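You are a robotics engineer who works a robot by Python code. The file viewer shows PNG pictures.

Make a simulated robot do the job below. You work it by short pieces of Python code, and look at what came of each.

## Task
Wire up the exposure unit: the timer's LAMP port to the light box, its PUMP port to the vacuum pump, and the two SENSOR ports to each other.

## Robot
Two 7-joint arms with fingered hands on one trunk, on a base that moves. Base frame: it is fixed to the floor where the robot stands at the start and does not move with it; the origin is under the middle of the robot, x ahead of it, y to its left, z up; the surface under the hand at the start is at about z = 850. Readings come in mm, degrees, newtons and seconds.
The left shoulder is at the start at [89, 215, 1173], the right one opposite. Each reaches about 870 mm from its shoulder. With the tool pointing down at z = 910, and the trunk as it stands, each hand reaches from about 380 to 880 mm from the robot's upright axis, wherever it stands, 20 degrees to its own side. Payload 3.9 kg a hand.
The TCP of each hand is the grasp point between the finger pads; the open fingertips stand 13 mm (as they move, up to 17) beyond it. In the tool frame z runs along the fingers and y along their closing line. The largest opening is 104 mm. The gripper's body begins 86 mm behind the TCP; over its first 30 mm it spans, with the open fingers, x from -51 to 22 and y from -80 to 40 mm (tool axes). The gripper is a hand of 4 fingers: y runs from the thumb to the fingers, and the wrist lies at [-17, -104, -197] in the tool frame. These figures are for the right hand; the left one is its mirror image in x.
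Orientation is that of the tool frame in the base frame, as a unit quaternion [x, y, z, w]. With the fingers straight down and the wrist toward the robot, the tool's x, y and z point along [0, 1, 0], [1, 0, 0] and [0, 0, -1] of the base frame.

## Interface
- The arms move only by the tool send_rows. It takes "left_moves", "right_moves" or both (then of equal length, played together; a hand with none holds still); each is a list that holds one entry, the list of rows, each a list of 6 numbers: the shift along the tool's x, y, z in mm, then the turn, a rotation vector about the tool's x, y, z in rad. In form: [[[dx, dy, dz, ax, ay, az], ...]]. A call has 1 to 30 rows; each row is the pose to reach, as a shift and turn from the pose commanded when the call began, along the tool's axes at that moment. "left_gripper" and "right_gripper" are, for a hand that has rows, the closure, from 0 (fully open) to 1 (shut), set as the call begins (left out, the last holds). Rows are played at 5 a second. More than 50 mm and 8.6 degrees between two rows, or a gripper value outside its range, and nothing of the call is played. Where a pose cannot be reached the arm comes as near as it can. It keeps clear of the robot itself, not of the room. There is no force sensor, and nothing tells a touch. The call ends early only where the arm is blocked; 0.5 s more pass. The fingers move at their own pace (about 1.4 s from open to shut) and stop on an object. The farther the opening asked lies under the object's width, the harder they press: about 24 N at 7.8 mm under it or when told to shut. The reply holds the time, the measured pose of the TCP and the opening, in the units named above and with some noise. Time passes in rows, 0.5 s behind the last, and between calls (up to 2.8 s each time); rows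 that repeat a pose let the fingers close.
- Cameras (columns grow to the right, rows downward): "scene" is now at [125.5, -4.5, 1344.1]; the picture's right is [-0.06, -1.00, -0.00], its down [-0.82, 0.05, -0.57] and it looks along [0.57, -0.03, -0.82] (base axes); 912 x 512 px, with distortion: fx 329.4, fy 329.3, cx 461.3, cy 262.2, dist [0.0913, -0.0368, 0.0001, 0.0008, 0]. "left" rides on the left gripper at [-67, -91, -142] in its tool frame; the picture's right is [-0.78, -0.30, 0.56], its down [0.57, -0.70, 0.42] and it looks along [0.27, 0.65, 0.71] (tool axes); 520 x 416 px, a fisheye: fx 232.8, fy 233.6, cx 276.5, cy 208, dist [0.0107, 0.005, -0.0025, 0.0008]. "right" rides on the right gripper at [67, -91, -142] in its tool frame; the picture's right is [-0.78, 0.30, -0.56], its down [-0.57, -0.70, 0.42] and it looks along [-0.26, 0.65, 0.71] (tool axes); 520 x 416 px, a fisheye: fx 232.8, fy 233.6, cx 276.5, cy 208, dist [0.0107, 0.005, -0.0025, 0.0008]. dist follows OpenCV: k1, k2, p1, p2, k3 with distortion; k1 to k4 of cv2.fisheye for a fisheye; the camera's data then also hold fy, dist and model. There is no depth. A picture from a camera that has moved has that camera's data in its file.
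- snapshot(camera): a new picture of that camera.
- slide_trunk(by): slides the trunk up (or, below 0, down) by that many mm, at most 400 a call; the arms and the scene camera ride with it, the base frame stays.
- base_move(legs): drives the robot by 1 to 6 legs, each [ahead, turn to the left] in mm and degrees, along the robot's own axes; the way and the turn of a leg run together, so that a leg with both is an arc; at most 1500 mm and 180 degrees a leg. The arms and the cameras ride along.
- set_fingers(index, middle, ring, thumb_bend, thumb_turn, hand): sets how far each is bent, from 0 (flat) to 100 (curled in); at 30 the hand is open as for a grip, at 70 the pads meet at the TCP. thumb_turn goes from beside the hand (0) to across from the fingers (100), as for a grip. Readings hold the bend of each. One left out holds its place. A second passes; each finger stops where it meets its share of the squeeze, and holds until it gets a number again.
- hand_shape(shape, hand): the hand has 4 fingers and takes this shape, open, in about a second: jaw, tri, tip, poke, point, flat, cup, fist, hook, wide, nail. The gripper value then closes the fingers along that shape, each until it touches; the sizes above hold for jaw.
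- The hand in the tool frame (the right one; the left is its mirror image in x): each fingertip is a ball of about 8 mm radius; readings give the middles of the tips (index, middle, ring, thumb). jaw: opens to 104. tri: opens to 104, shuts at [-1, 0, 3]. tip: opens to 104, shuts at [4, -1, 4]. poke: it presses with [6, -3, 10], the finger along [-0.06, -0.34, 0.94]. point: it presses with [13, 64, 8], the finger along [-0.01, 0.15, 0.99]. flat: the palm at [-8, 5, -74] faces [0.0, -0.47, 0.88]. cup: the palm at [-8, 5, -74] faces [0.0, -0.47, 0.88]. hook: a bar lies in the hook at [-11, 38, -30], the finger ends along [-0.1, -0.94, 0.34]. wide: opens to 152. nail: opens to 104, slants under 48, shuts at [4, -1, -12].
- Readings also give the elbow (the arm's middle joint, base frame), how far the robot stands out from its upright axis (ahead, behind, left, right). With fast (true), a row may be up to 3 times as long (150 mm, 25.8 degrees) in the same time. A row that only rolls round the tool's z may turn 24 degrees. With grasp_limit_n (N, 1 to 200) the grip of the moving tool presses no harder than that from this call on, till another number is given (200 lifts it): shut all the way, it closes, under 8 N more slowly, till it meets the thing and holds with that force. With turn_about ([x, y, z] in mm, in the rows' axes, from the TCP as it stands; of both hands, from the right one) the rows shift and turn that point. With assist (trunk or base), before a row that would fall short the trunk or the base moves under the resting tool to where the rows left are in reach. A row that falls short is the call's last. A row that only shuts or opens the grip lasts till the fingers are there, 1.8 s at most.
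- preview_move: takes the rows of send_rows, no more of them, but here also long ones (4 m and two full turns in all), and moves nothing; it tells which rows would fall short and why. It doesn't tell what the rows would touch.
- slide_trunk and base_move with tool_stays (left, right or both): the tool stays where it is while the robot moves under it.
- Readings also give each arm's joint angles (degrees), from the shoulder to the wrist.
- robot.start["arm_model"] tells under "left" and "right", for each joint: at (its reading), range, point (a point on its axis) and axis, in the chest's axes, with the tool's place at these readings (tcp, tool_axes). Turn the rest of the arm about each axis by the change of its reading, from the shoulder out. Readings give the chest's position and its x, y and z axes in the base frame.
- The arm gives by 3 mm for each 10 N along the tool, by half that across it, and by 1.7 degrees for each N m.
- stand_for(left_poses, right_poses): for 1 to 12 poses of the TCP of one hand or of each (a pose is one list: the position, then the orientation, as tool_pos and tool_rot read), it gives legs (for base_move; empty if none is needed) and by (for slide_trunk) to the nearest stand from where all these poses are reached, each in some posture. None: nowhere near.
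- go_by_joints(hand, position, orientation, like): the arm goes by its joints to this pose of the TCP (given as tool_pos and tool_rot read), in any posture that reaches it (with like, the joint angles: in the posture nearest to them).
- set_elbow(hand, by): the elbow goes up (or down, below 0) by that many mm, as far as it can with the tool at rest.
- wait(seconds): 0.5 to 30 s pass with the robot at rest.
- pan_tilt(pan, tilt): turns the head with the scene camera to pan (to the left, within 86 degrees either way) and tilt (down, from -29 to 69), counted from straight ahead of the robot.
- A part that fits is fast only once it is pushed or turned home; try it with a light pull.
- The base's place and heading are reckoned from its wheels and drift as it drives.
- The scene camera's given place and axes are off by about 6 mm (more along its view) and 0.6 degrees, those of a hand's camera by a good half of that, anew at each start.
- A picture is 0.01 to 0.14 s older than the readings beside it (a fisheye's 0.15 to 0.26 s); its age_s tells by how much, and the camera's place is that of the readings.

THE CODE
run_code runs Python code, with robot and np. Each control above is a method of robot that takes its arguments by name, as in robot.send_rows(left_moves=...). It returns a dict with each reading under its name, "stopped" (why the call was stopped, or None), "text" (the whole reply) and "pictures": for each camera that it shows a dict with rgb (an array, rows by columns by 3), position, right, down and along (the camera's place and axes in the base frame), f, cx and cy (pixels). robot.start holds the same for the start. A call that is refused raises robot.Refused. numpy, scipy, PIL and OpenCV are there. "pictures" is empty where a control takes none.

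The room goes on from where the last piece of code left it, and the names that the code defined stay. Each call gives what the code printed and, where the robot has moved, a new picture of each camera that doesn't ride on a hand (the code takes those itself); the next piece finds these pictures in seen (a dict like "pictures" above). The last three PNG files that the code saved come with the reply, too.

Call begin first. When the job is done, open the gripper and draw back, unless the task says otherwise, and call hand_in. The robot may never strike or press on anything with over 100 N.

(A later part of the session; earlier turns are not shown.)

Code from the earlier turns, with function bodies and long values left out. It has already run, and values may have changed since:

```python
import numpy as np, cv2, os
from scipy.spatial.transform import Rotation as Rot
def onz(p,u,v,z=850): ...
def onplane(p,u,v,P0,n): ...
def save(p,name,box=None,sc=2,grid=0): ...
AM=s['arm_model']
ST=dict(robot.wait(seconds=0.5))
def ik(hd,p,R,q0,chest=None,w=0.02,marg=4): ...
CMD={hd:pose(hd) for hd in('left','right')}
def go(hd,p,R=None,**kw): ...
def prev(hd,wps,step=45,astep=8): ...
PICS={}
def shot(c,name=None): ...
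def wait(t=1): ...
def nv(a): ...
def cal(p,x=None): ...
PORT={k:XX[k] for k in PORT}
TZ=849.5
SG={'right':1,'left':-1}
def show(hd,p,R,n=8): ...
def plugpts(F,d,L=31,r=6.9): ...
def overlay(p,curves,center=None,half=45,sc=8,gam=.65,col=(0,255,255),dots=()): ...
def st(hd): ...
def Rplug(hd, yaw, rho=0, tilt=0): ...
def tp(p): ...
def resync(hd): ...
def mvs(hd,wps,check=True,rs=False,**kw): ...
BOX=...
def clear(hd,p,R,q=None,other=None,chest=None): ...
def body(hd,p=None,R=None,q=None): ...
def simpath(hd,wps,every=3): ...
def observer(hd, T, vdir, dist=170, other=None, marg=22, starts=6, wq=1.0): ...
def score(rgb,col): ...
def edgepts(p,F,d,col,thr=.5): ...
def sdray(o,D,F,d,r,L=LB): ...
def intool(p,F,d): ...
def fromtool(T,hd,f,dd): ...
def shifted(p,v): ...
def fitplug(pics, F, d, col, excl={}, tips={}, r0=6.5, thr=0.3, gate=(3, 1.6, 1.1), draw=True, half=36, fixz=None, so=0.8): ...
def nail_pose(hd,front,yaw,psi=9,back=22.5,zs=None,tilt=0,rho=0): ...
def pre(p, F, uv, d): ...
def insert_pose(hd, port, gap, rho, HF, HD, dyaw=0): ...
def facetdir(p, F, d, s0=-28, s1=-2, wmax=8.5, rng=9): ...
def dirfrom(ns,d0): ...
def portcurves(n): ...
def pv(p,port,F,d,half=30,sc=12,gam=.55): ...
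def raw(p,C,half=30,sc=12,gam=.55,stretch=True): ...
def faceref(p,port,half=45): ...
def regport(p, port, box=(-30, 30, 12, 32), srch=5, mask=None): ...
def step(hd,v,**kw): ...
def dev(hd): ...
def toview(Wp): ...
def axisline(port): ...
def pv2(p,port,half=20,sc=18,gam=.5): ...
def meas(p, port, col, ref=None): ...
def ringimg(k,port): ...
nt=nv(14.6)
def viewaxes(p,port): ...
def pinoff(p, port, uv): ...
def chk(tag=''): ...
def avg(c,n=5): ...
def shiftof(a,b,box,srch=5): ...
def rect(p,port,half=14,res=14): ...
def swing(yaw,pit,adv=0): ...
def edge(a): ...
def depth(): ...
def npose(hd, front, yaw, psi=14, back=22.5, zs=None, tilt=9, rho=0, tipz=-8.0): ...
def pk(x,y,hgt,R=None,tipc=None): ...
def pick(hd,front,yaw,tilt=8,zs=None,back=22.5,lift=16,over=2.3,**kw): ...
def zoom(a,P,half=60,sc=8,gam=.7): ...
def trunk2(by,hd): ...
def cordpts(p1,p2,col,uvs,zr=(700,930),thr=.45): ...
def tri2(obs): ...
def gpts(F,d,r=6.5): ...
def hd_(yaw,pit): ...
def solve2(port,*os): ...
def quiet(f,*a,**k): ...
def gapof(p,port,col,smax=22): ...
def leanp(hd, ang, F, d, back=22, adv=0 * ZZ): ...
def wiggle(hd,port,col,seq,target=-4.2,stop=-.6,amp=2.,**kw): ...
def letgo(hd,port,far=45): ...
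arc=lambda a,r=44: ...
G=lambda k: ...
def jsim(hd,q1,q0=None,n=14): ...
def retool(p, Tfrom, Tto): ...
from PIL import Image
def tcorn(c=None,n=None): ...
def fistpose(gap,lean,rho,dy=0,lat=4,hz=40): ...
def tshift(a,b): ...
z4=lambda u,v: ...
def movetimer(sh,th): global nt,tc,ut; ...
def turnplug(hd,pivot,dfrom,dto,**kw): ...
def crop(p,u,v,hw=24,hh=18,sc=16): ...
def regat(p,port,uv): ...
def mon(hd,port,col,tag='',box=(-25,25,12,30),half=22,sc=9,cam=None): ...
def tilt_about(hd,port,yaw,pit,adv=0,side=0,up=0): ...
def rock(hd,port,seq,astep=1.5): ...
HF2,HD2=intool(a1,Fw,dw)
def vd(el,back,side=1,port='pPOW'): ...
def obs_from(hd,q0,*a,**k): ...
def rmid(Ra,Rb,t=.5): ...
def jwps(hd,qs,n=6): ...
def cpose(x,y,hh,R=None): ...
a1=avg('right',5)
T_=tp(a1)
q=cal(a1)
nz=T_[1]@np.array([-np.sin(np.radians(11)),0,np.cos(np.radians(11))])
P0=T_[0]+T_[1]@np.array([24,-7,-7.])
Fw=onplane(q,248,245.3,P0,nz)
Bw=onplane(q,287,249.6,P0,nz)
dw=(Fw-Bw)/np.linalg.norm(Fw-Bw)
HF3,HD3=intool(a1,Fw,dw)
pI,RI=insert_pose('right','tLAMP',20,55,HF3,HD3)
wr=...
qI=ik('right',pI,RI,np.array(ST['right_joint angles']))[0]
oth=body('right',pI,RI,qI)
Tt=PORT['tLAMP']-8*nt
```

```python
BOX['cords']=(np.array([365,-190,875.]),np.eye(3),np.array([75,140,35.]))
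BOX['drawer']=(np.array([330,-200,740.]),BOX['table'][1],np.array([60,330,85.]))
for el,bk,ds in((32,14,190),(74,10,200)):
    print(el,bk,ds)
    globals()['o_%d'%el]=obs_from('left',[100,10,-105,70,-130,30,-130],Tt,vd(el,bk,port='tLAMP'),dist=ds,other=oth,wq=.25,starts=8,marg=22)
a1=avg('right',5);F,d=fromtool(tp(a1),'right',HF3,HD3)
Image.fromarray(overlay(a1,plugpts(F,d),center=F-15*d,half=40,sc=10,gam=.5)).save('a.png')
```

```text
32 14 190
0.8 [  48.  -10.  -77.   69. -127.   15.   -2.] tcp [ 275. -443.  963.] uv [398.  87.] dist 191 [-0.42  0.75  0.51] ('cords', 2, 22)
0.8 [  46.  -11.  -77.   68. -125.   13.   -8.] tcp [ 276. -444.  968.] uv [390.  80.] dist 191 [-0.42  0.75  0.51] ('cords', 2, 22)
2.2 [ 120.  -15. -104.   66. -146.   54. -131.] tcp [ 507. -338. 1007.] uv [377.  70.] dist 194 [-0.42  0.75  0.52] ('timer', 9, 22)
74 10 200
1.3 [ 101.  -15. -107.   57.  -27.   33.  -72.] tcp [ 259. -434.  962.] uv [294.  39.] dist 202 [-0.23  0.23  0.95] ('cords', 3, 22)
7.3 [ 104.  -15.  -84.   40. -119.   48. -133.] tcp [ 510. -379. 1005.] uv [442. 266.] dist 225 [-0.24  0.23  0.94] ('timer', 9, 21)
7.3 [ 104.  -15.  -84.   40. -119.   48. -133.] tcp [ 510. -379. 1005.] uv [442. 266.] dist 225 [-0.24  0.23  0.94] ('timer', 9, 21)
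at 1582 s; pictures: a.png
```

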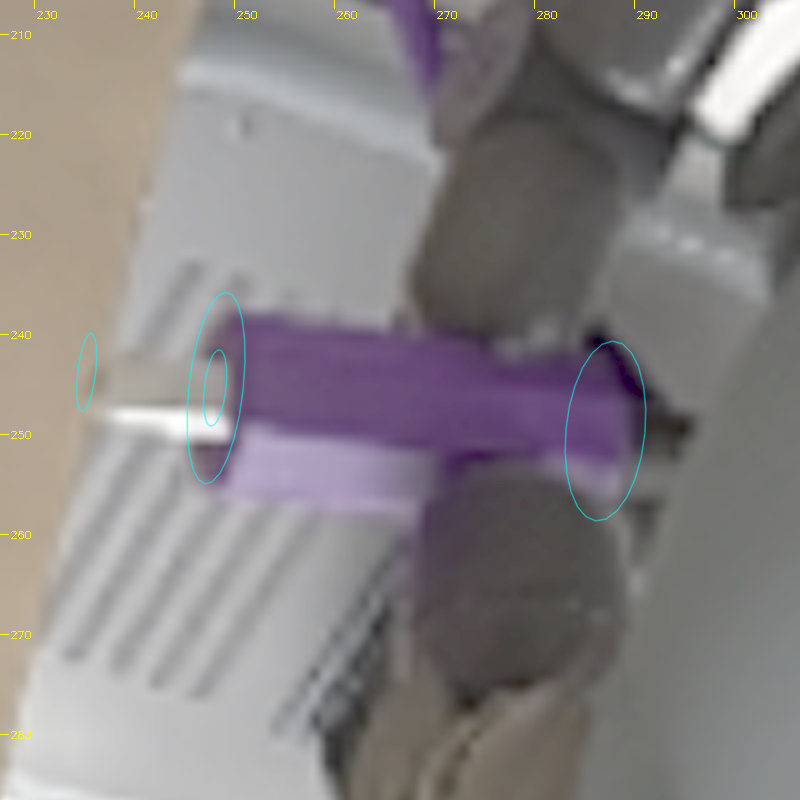

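```python
go('right',CMD['right'][0],hold=4,grip=1.0,grasp_limit_n=18,verbose=False);wait(.8);st('right')
pS1,RS1,qS1=o_32[2];pT1,RT1,qT1=o_74[1]
resync('left')
wl=jwps('left',[[100,35,-85,95,-125,65,-105]],5)+[(pS1+[0,60,60],RS1),(pS1+[0,0,12],RS1),(pS1,RS1)]
simpath('left',wl,every=4);prev('left',wl+[(pT1,RT1)])
```

```text
right [ 363.  -423.6  893.5] w 6.6 [[8.4, 8.2, -12.2], [-11.5, -2.4, -57.5], [-30.4, -4.5, -64.5], [-2.4, -12.1, -13.7]] [75.0, 100.0, 100.0, 50.0, 100.0]
[ 478.   27. 1078.] 0.0 [ 95.  65. -86. 108. -76.  73. -27.] el [ 305.  399. 1333.] ('light', 6, 98)
[ 500.  -15. 1070.] 0.0 [ 97.  57. -87. 104. -86.  69. -45.] el [ 329.  364. 1335.] ('light', 4, 88)
[ 517.  -46. 1062.] 0.0 [100.  50. -88. 101. -96.  66. -60.] el [ 345.  331. 1340.] ('light', 10, 82)
[ 533.  -74. 1057.] 0.0 [ 104.   44.  -91.   98. -105.   63.  -76.] el [ 355.  296. 1349.] ('light', 10, 79)
[ 552.  -99. 1055.] 0.0 [ 108.   37.  -94.   96. -114.   60.  -92.] el [ 359.  258. 1362.] ('light', 10, 81)
[ 550. -144. 1058.] 0.0 [ 116.   26.  -99.   94. -123.   58. -102.] el [ 351.  194. 1386.] ('light', 9, 86)
[ 528. -211. 1062.] 0.0 [ 125.   12. -103.   91. -133.   58. -111.] el [ 325.  113. 1399.] ('timer', 9, 76)
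[ 507. -278. 1067.] 0.0 [ 130.    0. -104.   86. -142.   55. -125.] el [ 296.   57. 1393.] ('timer', 11, 72)
[ 507. -338. 1007.] 0.0 [ 120.  -15. -104.   66. -146.   54. -131.] el [ 292.   14. 1314.] ('timer', 9, 22)
worst ('timer', 9, 22)
left hand would fall short: row 12, 13, 14, 15, 16, 17, 18 (row 12: joint 5, 7 at its end (1 is at the shoulder); short by 3.0 mm and 26.0 degrees; no clear posture reaches the last pose from here; it does with the tool turned by [-10.0, -11.0, -3.0] degrees about the base axes; with assist the robot looks for a place from which the rows are in reach)
left fingertips at the last pose, as now bent (base frame): [[485.0, -380.0, 1054.0], [496.0, -365.0, 1058.0], [505.0, -349.0, 1066.0], [502.0, -405.0, 1021.0]]
at 1584 s; pictures: scene
```

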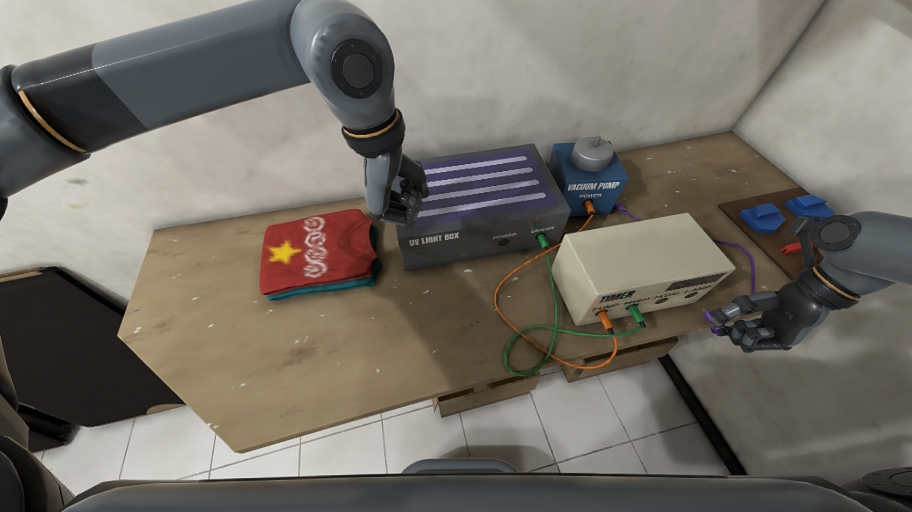

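```python
a1=avg('right',5);F,d=fromtool(tp(a1),'right',HF3,HD3)
Image.fromarray(overlay(a1,plugpts(F,d),center=F-15*d,half=40,sc=10,gam=.5)).save('a.png')
def canreach(hd,p,R):
    r=robot.stand_for(**{hd+'_poses':[list(map(float,p))+list(map(float,Rot.from_matrix(R).as_quat()))]});return r['text'].replace('\n',' ')
for nm,o in(('S2',o_32[2]),('T2',o_74[1]),('S1',o_32[0]),('T1',o_74[0]),('S0',o_28_14[0]),('T0',o_72_8[0])): print(nm,np.round(o[0]),canreach('left',o[0],o[1]))
```

```text
S2 [ 507. -338. 1007.] legs: [[0.0, -90.0], [75.0, 0.0], [0.0, 90.0]] by: 0.0
T2 [ 510. -379. 1005.] legs: [[0.0, -45.0], [106.1, 0.0], [0.0, 45.0]] by: 0.0
S1 [ 275. -443.  963.] legs: [] by: -100.0
T1 [ 259. -434.  962.] legs: [[0.0, -90.0], [75.0, 0.0], [0.0, 90.0]] by: 0.0
S0 [ 268. -398.  865.] legs: [] by: -100.0
T0 [ 262. -371.  948.] legs: [[0.0, -90.0], [75.0, 0.0], [0.0, 90.0]] by: 0.0
at 1584 s; pictures: scene, a.png
```

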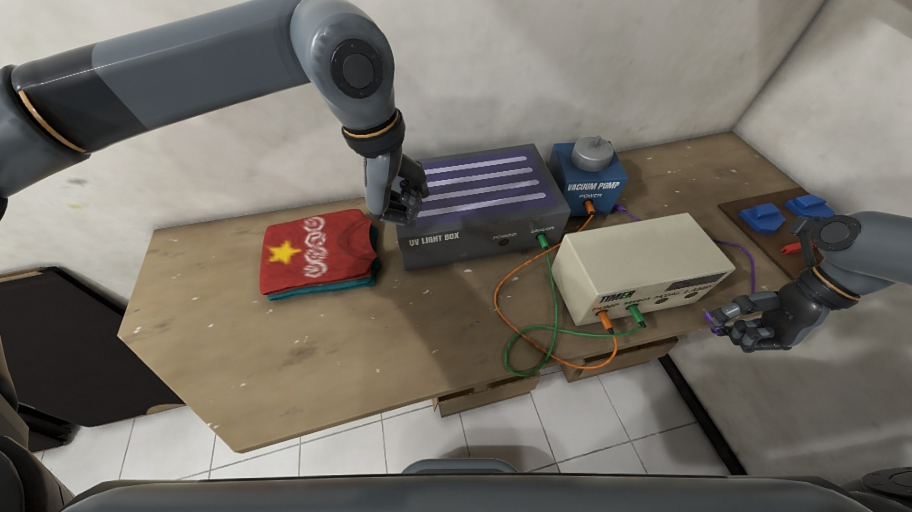

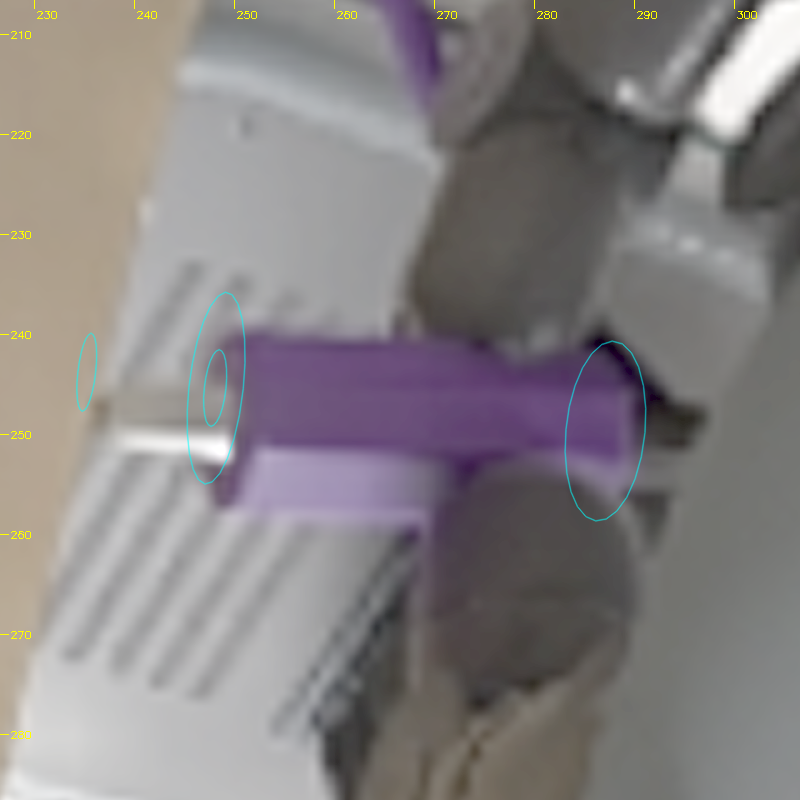

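```python
go('right',CMD['right'][0],hold=4,grip=1.0,grasp_limit_n=10,verbose=False);wait(1);st('right')
a1=avg('right',5);F,d=fromtool(tp(a1),'right',HF3,HD3)
Image.fromarray(overlay(a1,plugpts(F,d),center=F-15*d,half=40,sc=10,gam=.5)).save('a.png')
rg0=[list(x) for x in AM['left']['range']]
AM['left']['range'][1]=[-11,147]
try:
  for el,bk,ds in((24,14,200),(34,14,200),(62,12,220),(72,12,230)):
    print(el,bk,ds)
    o_=observer('left',Tt,vd(el,bk,port='tLAMP'),dist=ds,other=oth,wq=.1,starts=14,marg=22);globals()['o_%d'%el]=o_
    print([canreach('left',o[0],o[1]) for o in o_])
finally: AM['left']['range'][1]=rg0[1]
```

```text
right [ 363.  -423.6  893.5] w 4.9 [[7.3, 9.2, -10.4], [-11.5, -2.4, -57.5], [-30.4, -4.5, -64.5], [-2.3, -13.2, -13.0]] [75.0, 100.0, 100.0, 50.0, 100.0]
24 14 200
0.4 [ 73.   3. -94.  73. -56. -37.  93.] tcp [ 462. -373. 1023.] uv [447. 212.] dist 201 [-0.43  0.81  0.39] ('timer', 8, 22)
0.4 [ 73.   3. -94.  73. -56. -37.  93.] tcp [ 462. -373. 1023.] uv [447. 212.] dist 201 [-0.43  0.81  0.39] ('timer', 8, 22)
0.4 [ 69.   2. -92.  74. -53. -37.  84.] tcp [ 467. -367. 1022.] uv [447. 198.] dist 201 [-0.43  0.81  0.39] ('timer', 8, 22)
['legs: [] by: 0.0', 'legs: [] by: 0.0', 'legs: [] by: 0.0']
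34 14 200
0.5 [ 80.   1. -97.  73. -32. -37.  89.] tcp [ 480. -380. 1017.] uv [447. 218.] dist 201 [-0.41  0.73  0.54] ('timer', 8, 22)
0.5 [ 80.   1. -97.  73. -32. -37.  89.] tcp [ 480. -380. 1017.] uv [447. 218.] dist 201 [-0.41  0.73  0.54] ('timer', 8, 22)
5.9 [  63.   -3.  -98.   91.    9.  -23. -115.] tcp [ 255. -411.  960.] uv [421. 107.] dist 221 [-0.4   0.74  0.54] ('cords', 3, 21)
['legs: [] by: -100.0', 'legs: [] by: -100.0', 'legs: [] by: 0.0']
62 12 220
2.9 [ 100.   -3.  -85.   63. -140.   43. -110.] tcp [ 498. -368. 1010.] uv [436. 273.] dist 233 [-0.31  0.41  0.86] ('timer', 9, 22)
3.0 [ 102.   -3.  -86.   63. -137.   46. -111.] tcp [ 500. -359. 1009.] uv [441. 259.] dist 234 [-0.3   0.41  0.86] ('timer', 9, 22)
4.1 [ 89.  -3. -96.  73. -58.  29. -65.] tcp [ 241. -393.  976.] uv [302.  37.] dist 238 [-0.29  0.41  0.86] ('cords', 3, 22)
['legs: [[0.0, -90.0], [75.0, 0.0], [0.0, 90.0]] by: 0.0', 'legs: [[0.0, -90.0], [75.0, 0.0], [0.0, 90.0]] by: 0.0', 'legs: [] by: 0.0']
72 12 230
10.0 [102.  -3. -98.  67. -45.  54. -85.] tcp [ 251. -336.  984.] uv [310.  41.] dist 257 [-0.26  0.29  0.92] ('cords', 4, 31)
10.0 [102.  -3. -98.  67. -45.  54. -85.] tcp [ 251. -336.  984.] uv [310.  41.] dist 257 [-0.26  0.29  0.92] ('cords', 4, 31)
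10.0 [102.  -3. -98.  67. -45.  54. -85.] tcp [ 251. -336.  984.] uv [310.  41.] dist 257 [-0.26  0.29  0.92] ('cords', 4, 31)
['legs: [[0.0, -90.0], [75.0, 0.0], [0.0, 90.0]] by: 0.0', 'legs: [[75.0, 0.0]] by: 0.0', 'legs: [[75.0, 0.0]] by: 0.0']
at 1586 s; pictures: scene, a.png
```

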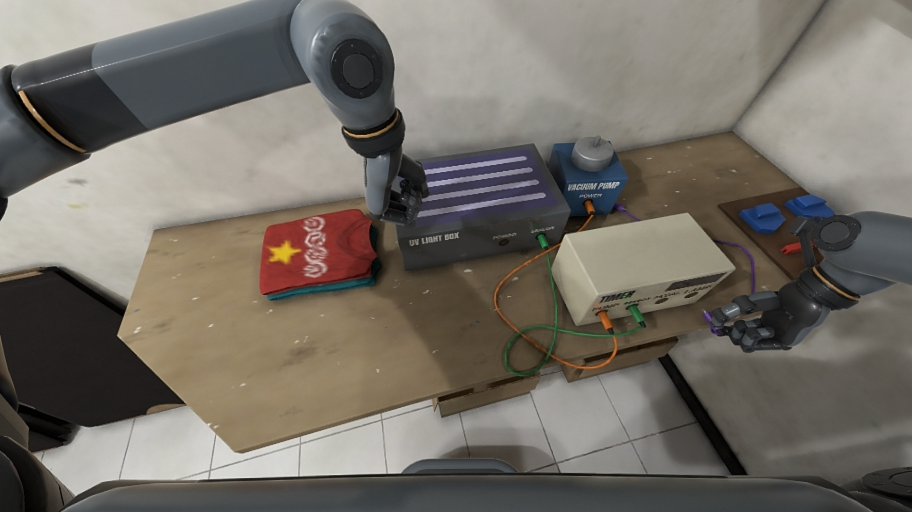

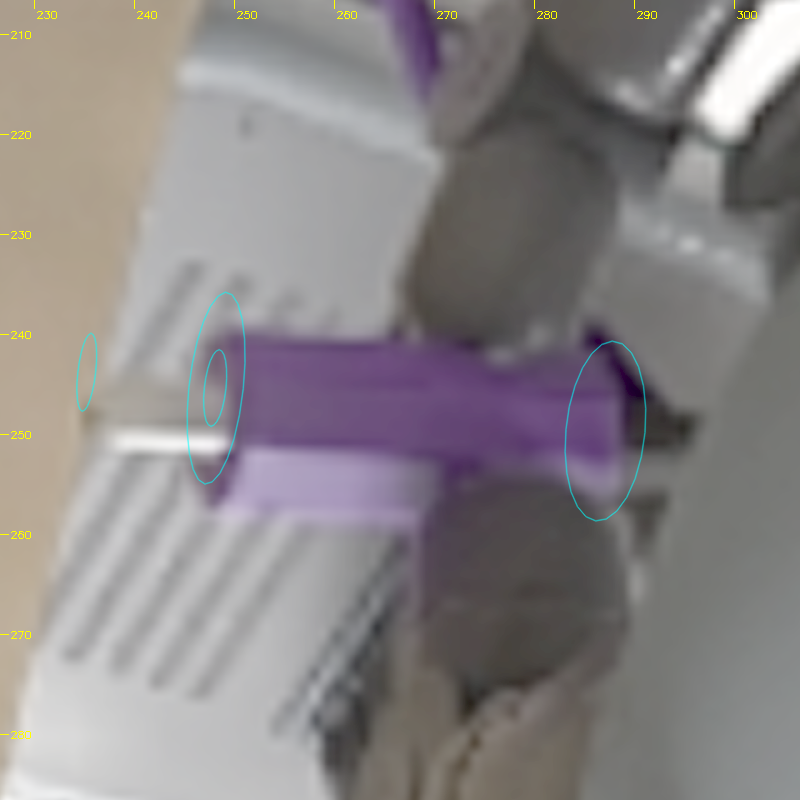

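```python
T_=tp(a1);q=cal(a1)
nz=T_[1]@np.array([-np.sin(np.radians(10)),0,np.cos(np.radians(10))]);P0=T_[0]+T_[1]@np.array([24,-7,-7.])
Fw=onplane(q,248.3,248.5,P0,nz);Bw=onplane(q,287,249.6,P0,nz);dw=(Fw-Bw)/np.linalg.norm(Fw-Bw);print(np.linalg.norm(Fw-Bw))
HF3,HD3=intool(a1,Fw,dw)
def layposes(hd,F,yaw,HF,HD,rho=0):
    m=np.array([SG[hd],1,1]);Rt=Rot.align_vectors([[SG[hd],0,0],[0,0,1]],[m*HD,[0,0,1]],weights=[1e6,1])[0].as_matrix()
    R=Rplug(hd,yaw,rho)@Rt;return np.array(F,float)-R@(m*HF),R
pL_,RL_=layposes('right',[474,-508,TZ+6.7],92,HF3,HD3);print(pL_,np.round(RL_,2))
c=clear('right',pL_,RL_);print({k:(int(v.argmin()),round(float(v.min()),1)) for k,v in c.items() if v.min()<30})
resync('right');p0,R0=CMD['right']
wr=[(p0+[-5,-50,45],R0),(np.array([420,-520,960.]),rmid(R0,RL_,.35)),(pL_+[0,0,80],RL_),(pL_+[0,0,15],RL_)]
w_=simpath('right',wr,every=3);prev('right',wr+[(pL_,RL_)])
```

```text
31.28378001027873
in tool F [ 23.45 -12.48  -7.1 ] yaw to thumb 28.6 pitch down 8.8
[ 474.6 -533.2  845.1] [[ 0.5  0.9 -0. ]
 [ 0.9 -0.4  0.1]
 [ 0.1 -0.1 -1. ]]
{'timer': (11, 4.8), 'table': (10, -19.5), 'drawer': (9, 18.1)}
[ 361. -441.  908.] 0.0 [ 22. 110. -55. 109. 124. -64.  98.] el [  98. -499. 1319.] ('timer', 7, 41)
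[ 373. -486.  944.] 0.0 [ 36. 112. -65. 105. 123. -68.  89.] el [  93. -496. 1330.] ('timer', 8, 48)
[ 420. -520.  960.] 0.0 [ 25. 111. -49. 103. 111. -63.  77.] el [  99. -498. 1325.] ('timer', 9, 45)
[ 440. -525.  947.] 0.0 [ 23. 113. -51. 109.  97. -48.  70.] el [  95. -496. 1331.] ('timer', 8, 43)
[ 461. -530.  934.] 0.0 [ 17. 114. -52. 113.  79. -31.  68.] el [  92. -494. 1334.] ('timer', 8, 45)
[ 475. -533.  903.] 0.0 [  6. 110. -49. 110.  53. -18.  78.] el [  94. -501. 1312.] ('table', 10, 39)
[ 475. -533.  860.] 0.0 [  1. 101. -44. 105.  46. -20.  79.] el [  93. -510. 1268.] ('table', 10, -4)
worst ('table', 10, -4)
every row is in reach
right fingertips at the last pose, as now bent (base frame): [[486.0, -532.0, 856.0], [468.0, -551.0, 900.0], [457.0, -567.0, 905.0], [462.0, -531.0, 859.0]]
at 1587 s; pictures: scene
```

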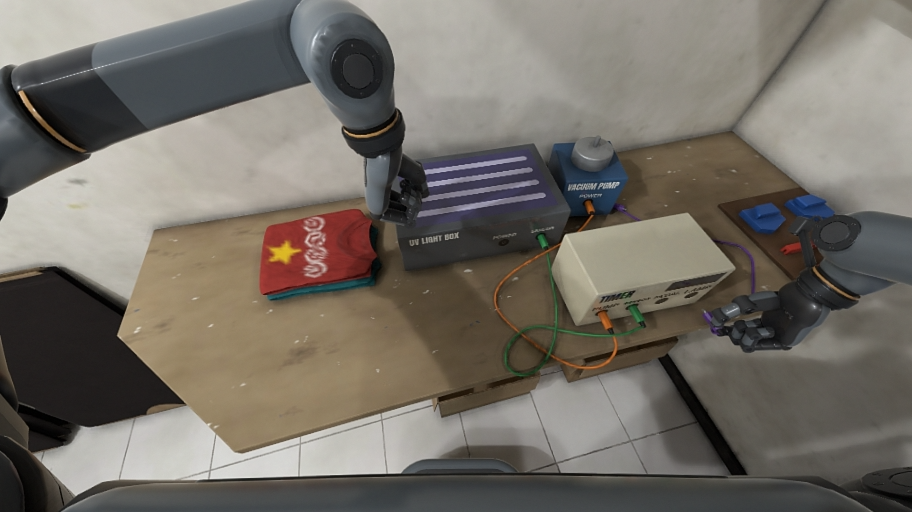

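```python
pL_,RL_=layposes('right',[477,-520,TZ+6.7],92,HF3,HD3)
wr=[(p0+[-5,-50,45],R0),(np.array([420,-525,960.]),rmid(R0,RL_,.35)),(pL_+[0,0,80],RL_),(pL_+[0,0,15],RL_)]
mvs('right',wr,step=12,astep=4);wait(.8);st('right')
a1=avg('right',4);save(a1,'r.png');save(shot('scene'),'s.png',(540,130,900,400),3.5)
```

```text
right at [ 475.8 -547.   860.8] err [-1.8 -1.8  0.7] 0.26 w 4.8 q [ 13.7 102.1 -59.1 103.2  46.8 -16.8  78.9] el [102.7, -510.2, 1276.3]
right [ 475.9 -547.1  860.9] w 4.8 [[7.3, 9.2, -10.4], [-11.5, -2.4, -57.5], [-30.4, -4.5, -64.5], [-2.3, -13.2, -13.0]] [75.0, 100.0, 100.0, 50.0, 100.0]
at 1596 s; pictures: scene, r.png, s.png
```

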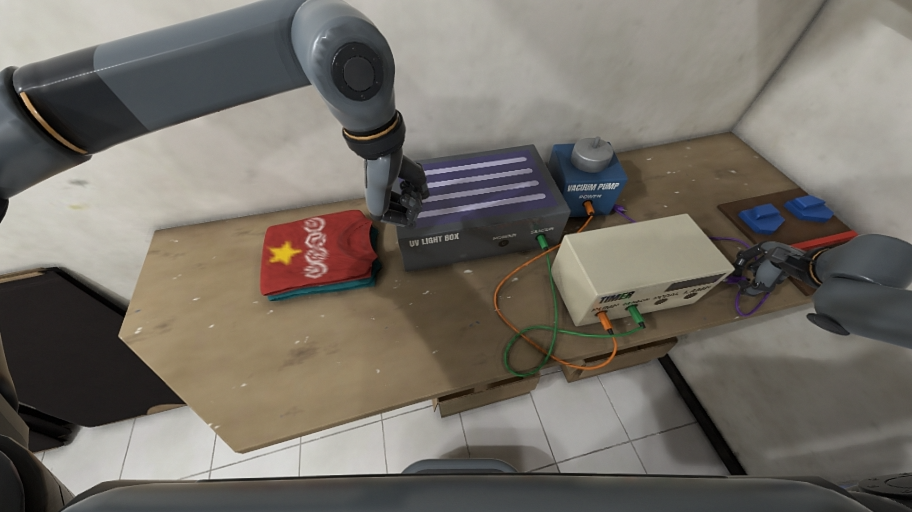

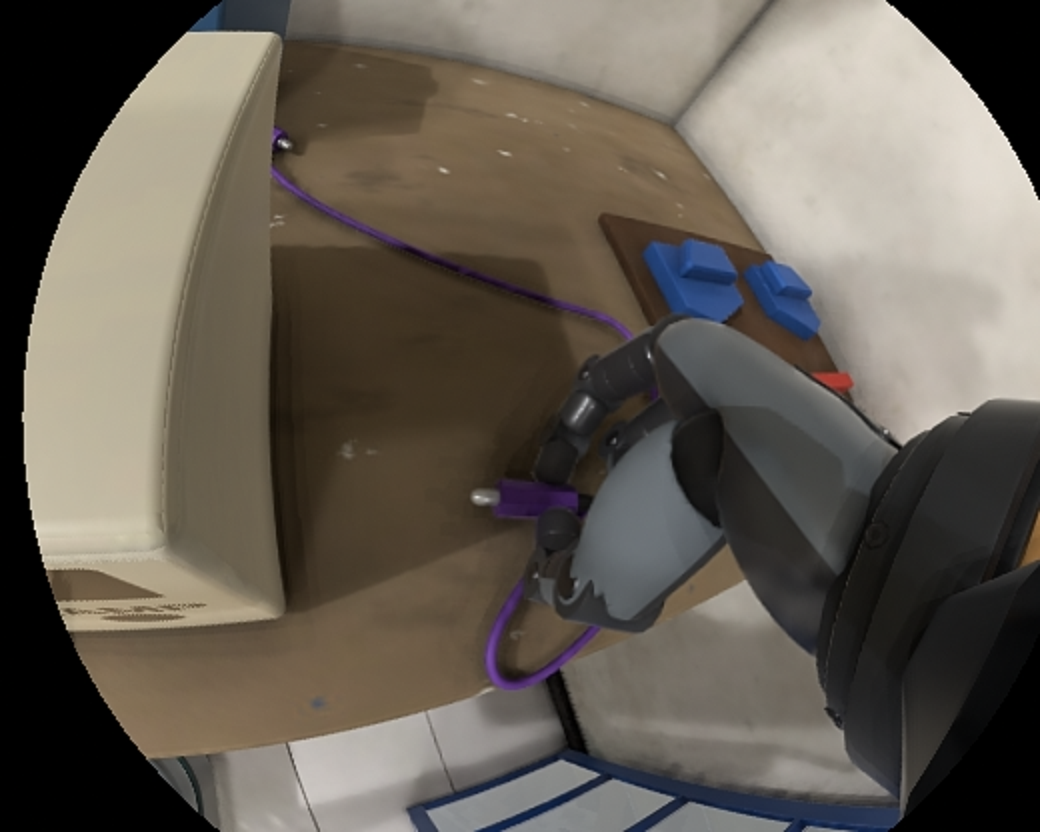

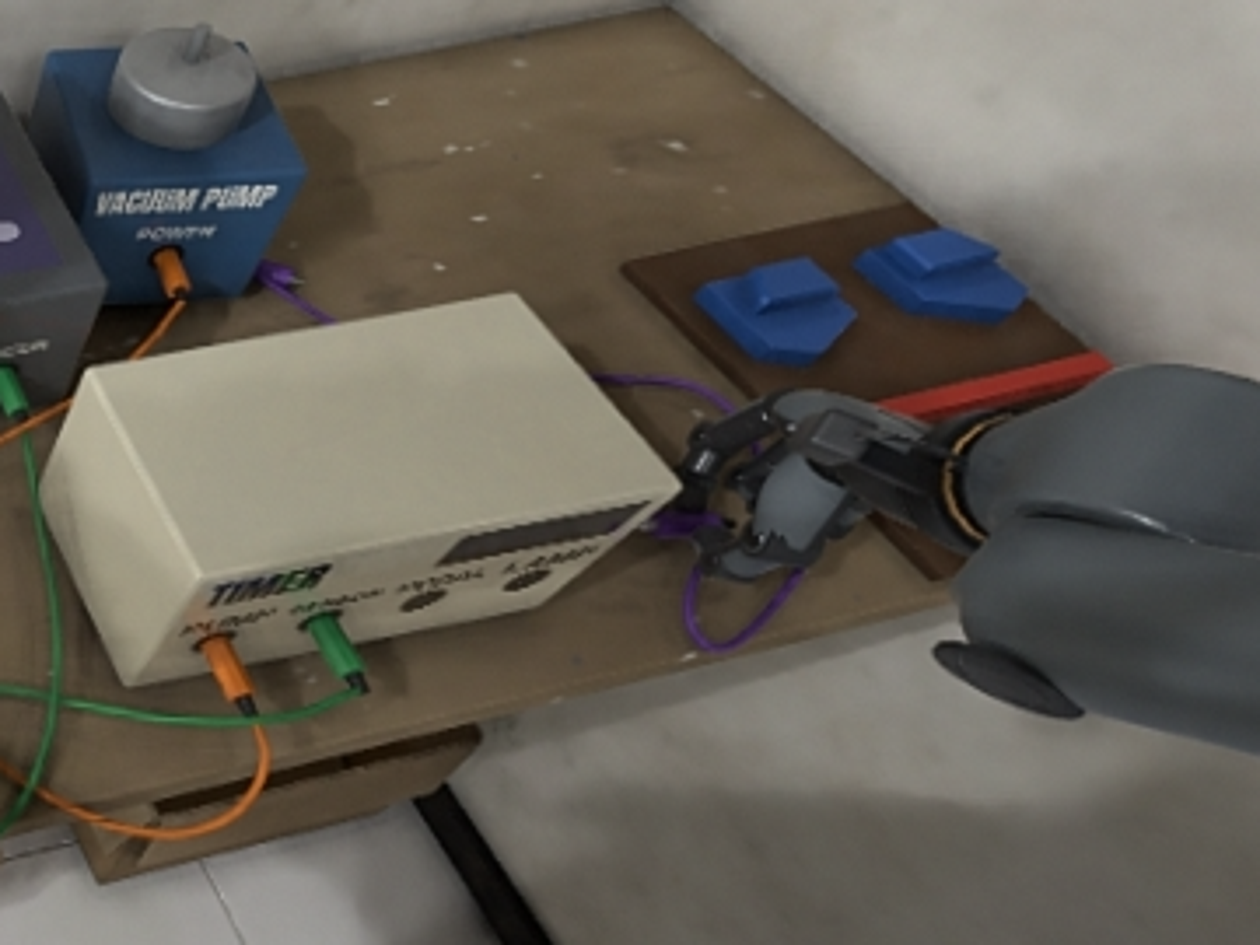

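```python
resync('right');p0,R0=CMD['right']
pL_,RL_=layposes('right',[668,-492,TZ+6.7],25,HF3,HD3)
c=clear('right',pL_,RL_);print({k:(int(v.argmin()),round(float(v.min()),1)) for k,v in c.items() if v.min()<30})
wr=[(p0+[0,0,90],R0),(np.array([560,-540,990.]),rmid(R0,RL_,.5)),(pL_+[0,-10,110],RL_),(pL_+[0,0,15],RL_)]
w_=simpath('right',wr,every=3)
mvs('right',wr,step=12,astep=4);wait(.8);st('right')
a1=avg('right',4);save(a1,'r.png');save(shot('scene'),'s.png',(540,130,900,400),3.5)
```

```text
{'timer': (1, 15.8), 'table': (10, -19.5)}
[ 476. -547.  891.] 0.0 [  4. 106. -46. 106.  56. -19.  72.] el [  94. -505. 1296.] ('table', 10, 26)
[ 493. -546.  959.] 0.0 [ 17. 113. -51. 111.  66. -26.  73.] el [  91. -494. 1334.] ('timer', 8, 66)
[ 543. -541.  982.] 0.0 [  9.  96. -27. 105.  58. -57.  87.] el [ 111. -509. 1257.] ('timer', 8, 72)
[ 594. -529.  976.] 0.0 [ 45.  87. -60.  96.  55. -71. 107.] el [ 183. -493. 1243.] ('timer', 8, 65)
[ 645. -512.  955.] 0.0 [ 62.  71. -75.  77.  59. -81. 123.] el [ 264. -449. 1226.] ('board', 6, 83)
[ 645. -505.  884.] 0.0 [ 49.  61. -62.  70.  47. -80. 122.] el [ 265. -433. 1161.] ('table', 10, 19)
[ 645. -502.  860.] 0.0 [ 45.  56. -56.  66.  42. -80. 120.] el [ 265. -422. 1136.] ('table', 10, -4)
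worst ('table', 10, -4)
right at [ 648.6 -503.1  858.3] err [ 3.5 -0.7 -1.8] 0.22 w 5.0 q [ 45.9  56.7 -58.4  65.8  43.  -79.2 120.5] el [268.6, -425.3, 1139.7]
right [ 648.3 -503.3  858.8] w 5.0 [[7.3, 9.2, -10.4], [-11.5, -2.4, -57.5], [-30.4, -4.5, -64.5], [-2.3, -13.2, -13.0]] [75.0, 100.0, 100.0, 50.0, 100.0]
at 1605 s; pictures: scene, r.png, s.png
```

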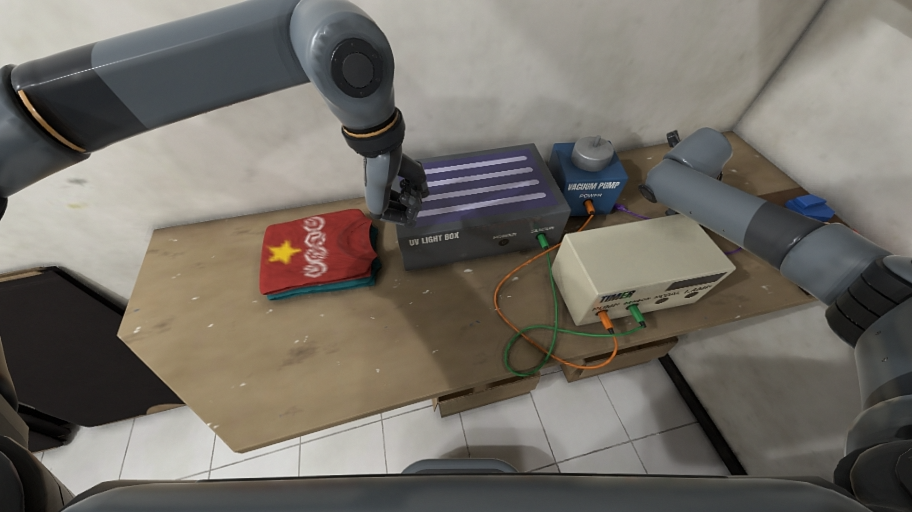

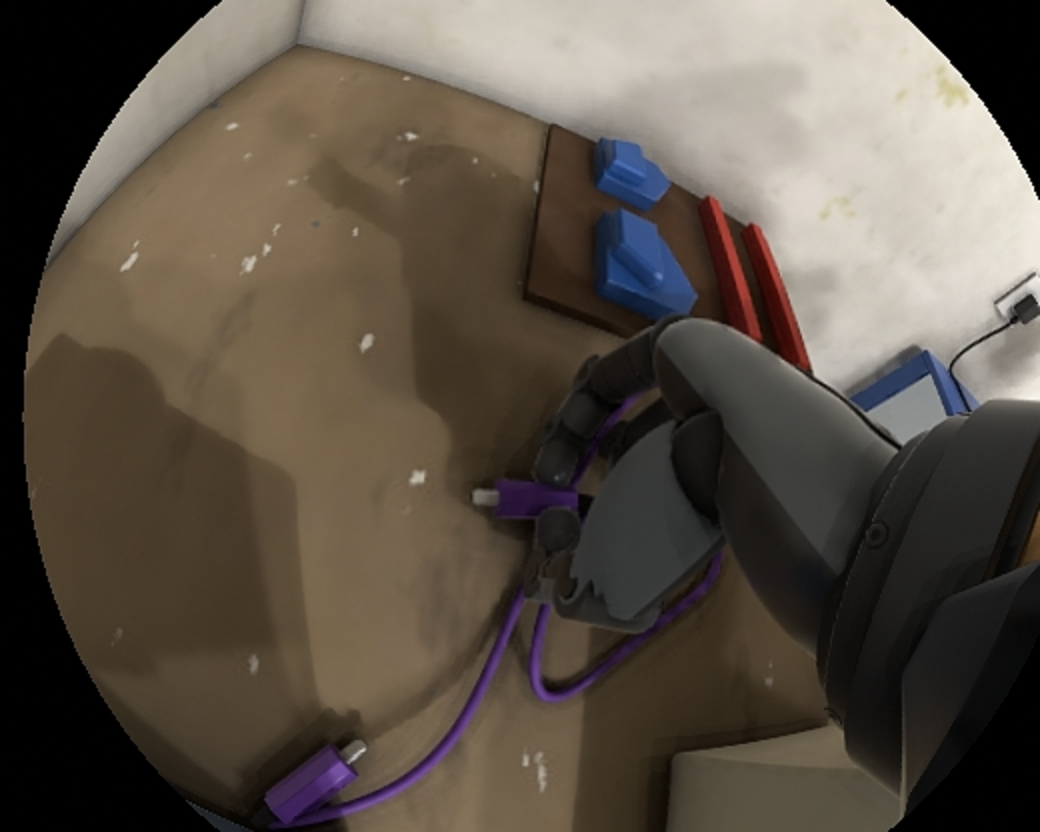

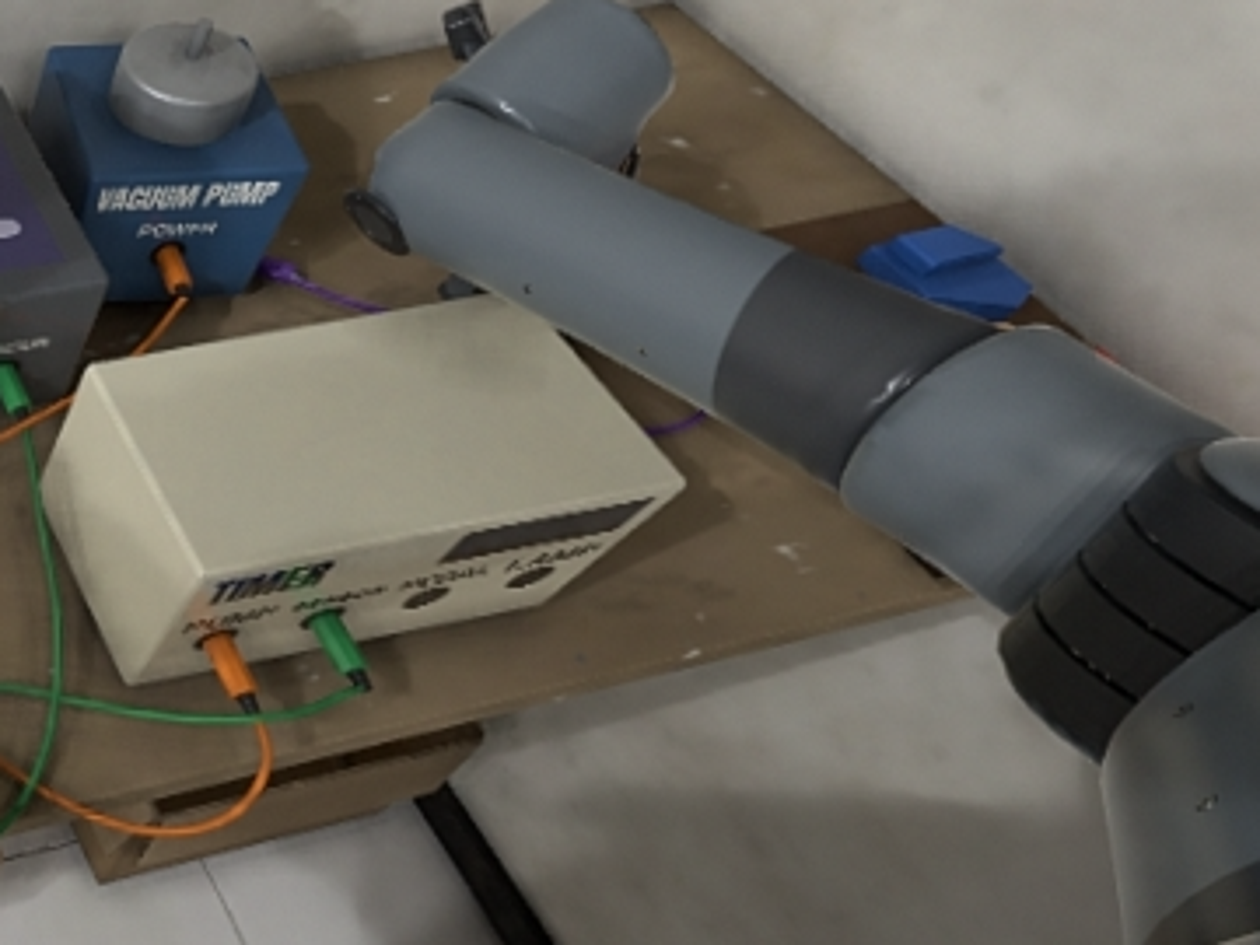

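```python
resync('right')
pL_,RL_=layposes('right',[706,-488,TZ+6.7],22,HF3,HD3)
mvs('right',[(pL_+[0,0,14],RL_)],step=6,astep=3);wait(.6);D0=dev('right')[0];print(D0)
a0=avg('right',2)
for z_ in(5,2.5,1,-.5):
    go('right',pL_+[0,0,z_-D0[2]],step=2,verbose=False);wait(.5);d_=dev('right')[0]-D0;print(z_,d_)
    if d_[2]>1.2: break
go('right',CMD['right'][0],hold=5,grip=.8,verbose=False);wait(1);st('right')
a1=avg('right',4);save(a0,'r0.png',(180,150,380,380),4);save(a1,'r.png',(180,150,380,380),4)
```

```text
right at [ 682.7 -492.5  858.4] err [ 0.1  4.7 -0.7] 0.39 w 4.9 q [ 53.1  46.5 -60.5  48.9  43.1 -78.4 118.7] el [307.4, -376.9, 1133.2]
[-0.5  3.2 -0.3]
5 [0.5 0.  0.1]
2.5 [ 0.7 -1.7  1.1]
1 [ 0.5 -1.6  1.1]
-0.5 [ 0.5 -1.6  2.3]
right [ 682.7 -494.   845.9] w 20.9 [[9.6, 16.9, -12.6], [-10.2, -3.3, -46.0], [-29.8, -7.1, -53.8], [-0.3, -19.5, -13.9]] [72.0, 93.0, 95.0, 50.0, 100.0]
at 1617 s; pictures: scene, r0.png, r.png
```

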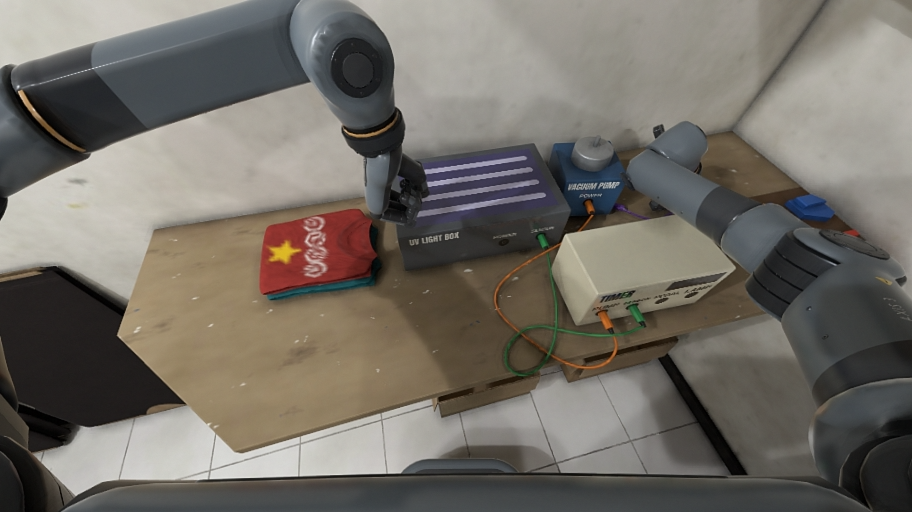

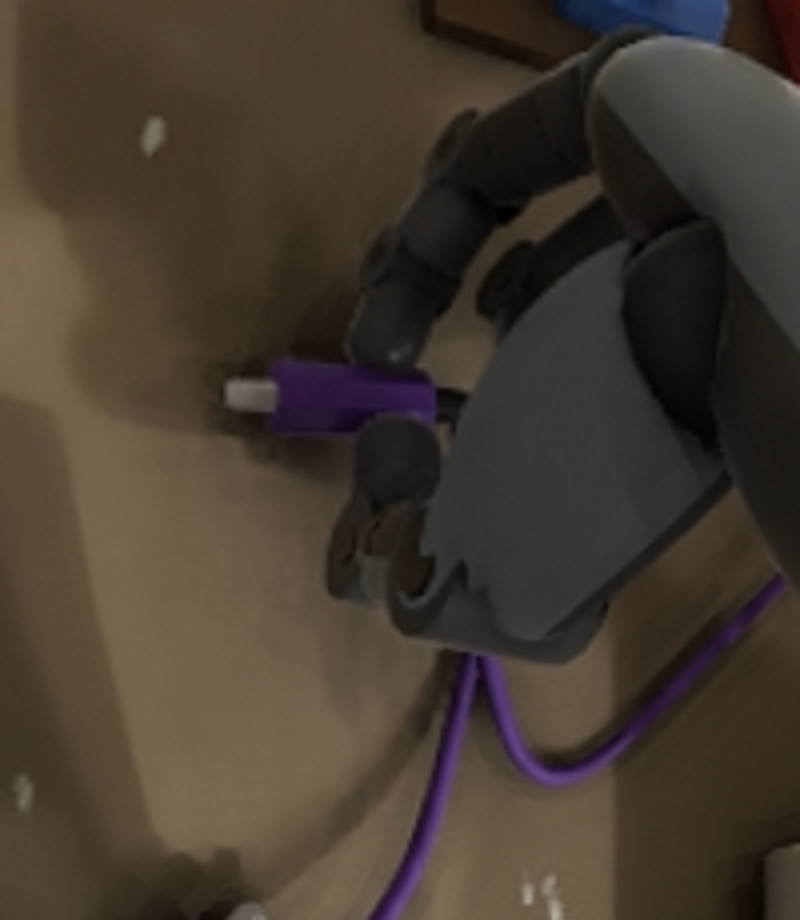

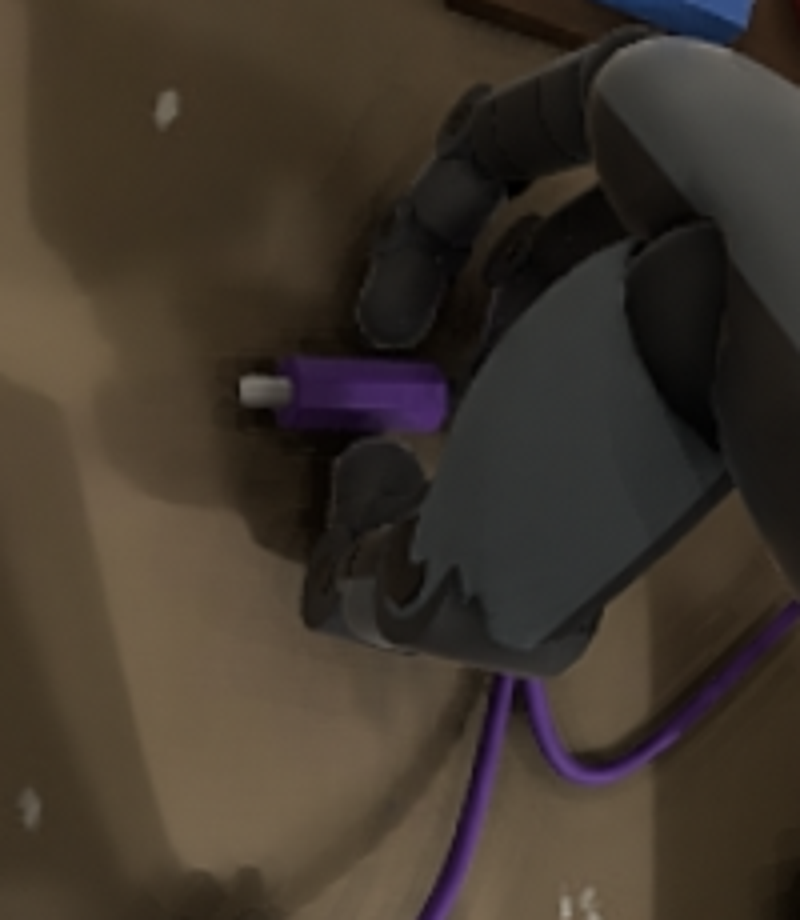

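```python
q=cal(a1);F2=onz(q,180+284/4-.5,150+392/4-.5,TZ+6.3);B2=onz(q,180+440/4-.5,150+398/4-.5,TZ+6.3);y2=np.degrees(np.arctan2(*(F2-B2)[1::-1]));print(F2,B2,y2,np.linalg.norm(F2-B2))
Fo,yo=F2,y2;resync('right')
go('right',CMD['right'][0]+[0,0,20],step=4,verbose=False,grip=.77)
pP,RP=npose('right',Fo,yo,psi=10,tilt=11,back=23)
go('right',pP+[0,0,18],RP,step=5,astep=3);wait(.8)
a1=avg('right',5)
Image.fromarray(overlay(a1,plugpts(Fo,nv(yo)),center=Fo-15*nv(yo),half=40,sc=10,gam=.5)).save('a.png')
```

```text
[ 704.4 -488.3  855.8] [ 674.5 -499.8  855.8] 21.08316280858868 32.05050062051151
right at [ 680.4 -496.5  864.4] err [ 0.1  1.  -0.4] 0.39 w 23.8 q [ 46.5  57.3 -60.4  65.5  39.5 -68.2 111.9] el [267.4, -423.8, 1140.7]
at 1622 s; pictures: scene, a.png
```

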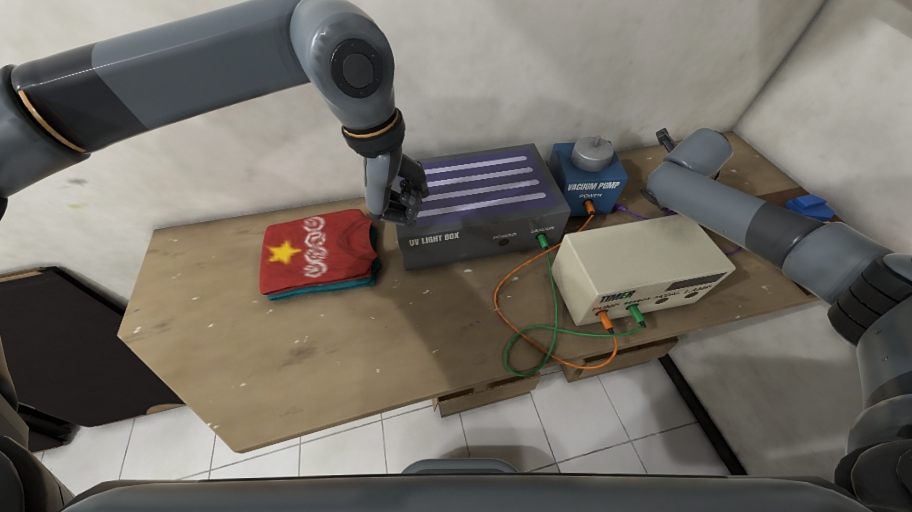

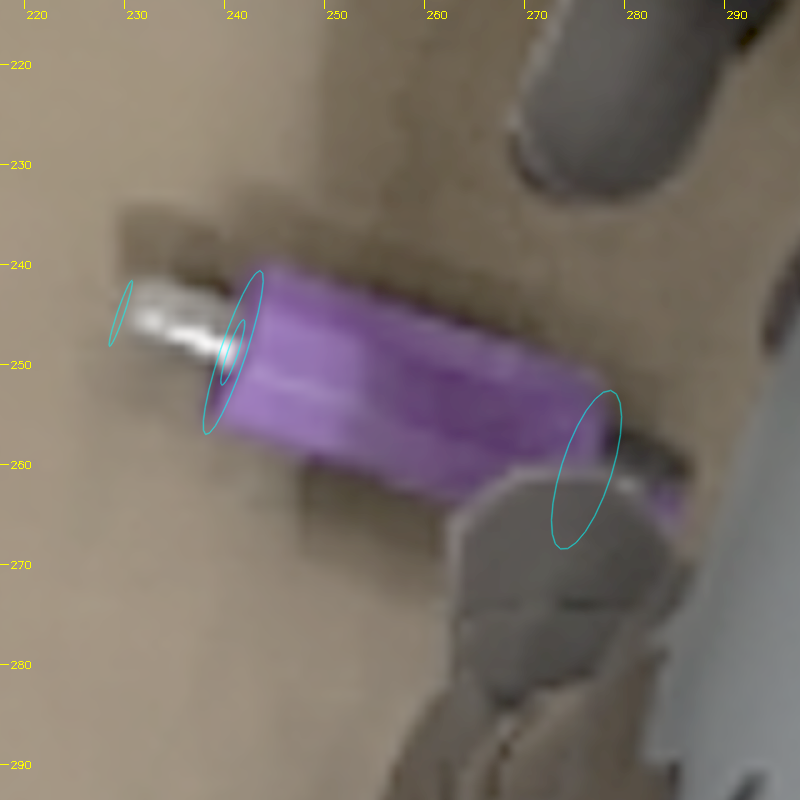

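```python
pick('right',Fo+[0,-.5,0],yo+1,tilt=11,back=23,lift=20,psi=10)
go('right',CMD['right'][0],hold=4,grip=1.0,grasp_limit_n=12,verbose=False);wait(2);st('right')
a1=avg('right',5);F,d=fromtool(tp(a1),'right',HF2,HD2)
Image.fromarray(overlay(a1,plugpts(F,d),center=F-15*d,half=40,sc=10,gam=.5)).save('a.png')
```

```text
hover err [-0.2 -0.5  0.2]
down [ 681.4 -496.9  844.3] [-0.3 -0.5  0.3]
right [ 681.2 -496.5  844.1] w 9.3 [[8.1, 9.2, -12.3], [-10.7, -3.4, -55.1], [-29.8, -5.8, -63.9], [0.5, -16.1, -14.7]] [75.0, 99.0, 100.0, 50.0, 100.0]
right [ 680.6 -497.4  863.6] w 8.6 [[8.1, 9.2, -12.3], [-10.7, -3.4, -55.1], [-29.8, -5.8, -63.9], [-1.1, -14.8, -14.1]] [75.0, 99.0, 100.0, 50.0, 100.0]
right [ 679.7 -496.3  864.6] w 6.0 [[8.0, 8.2, -12.6], [-11.3, -2.1, -57.2], [-29.6, -3.8, -64.2], [-0.6, -13.7, -13.0]] [75.0, 100.0, 100.0, 50.0, 100.0]
at 1634 s; pictures: scene, a.png
```

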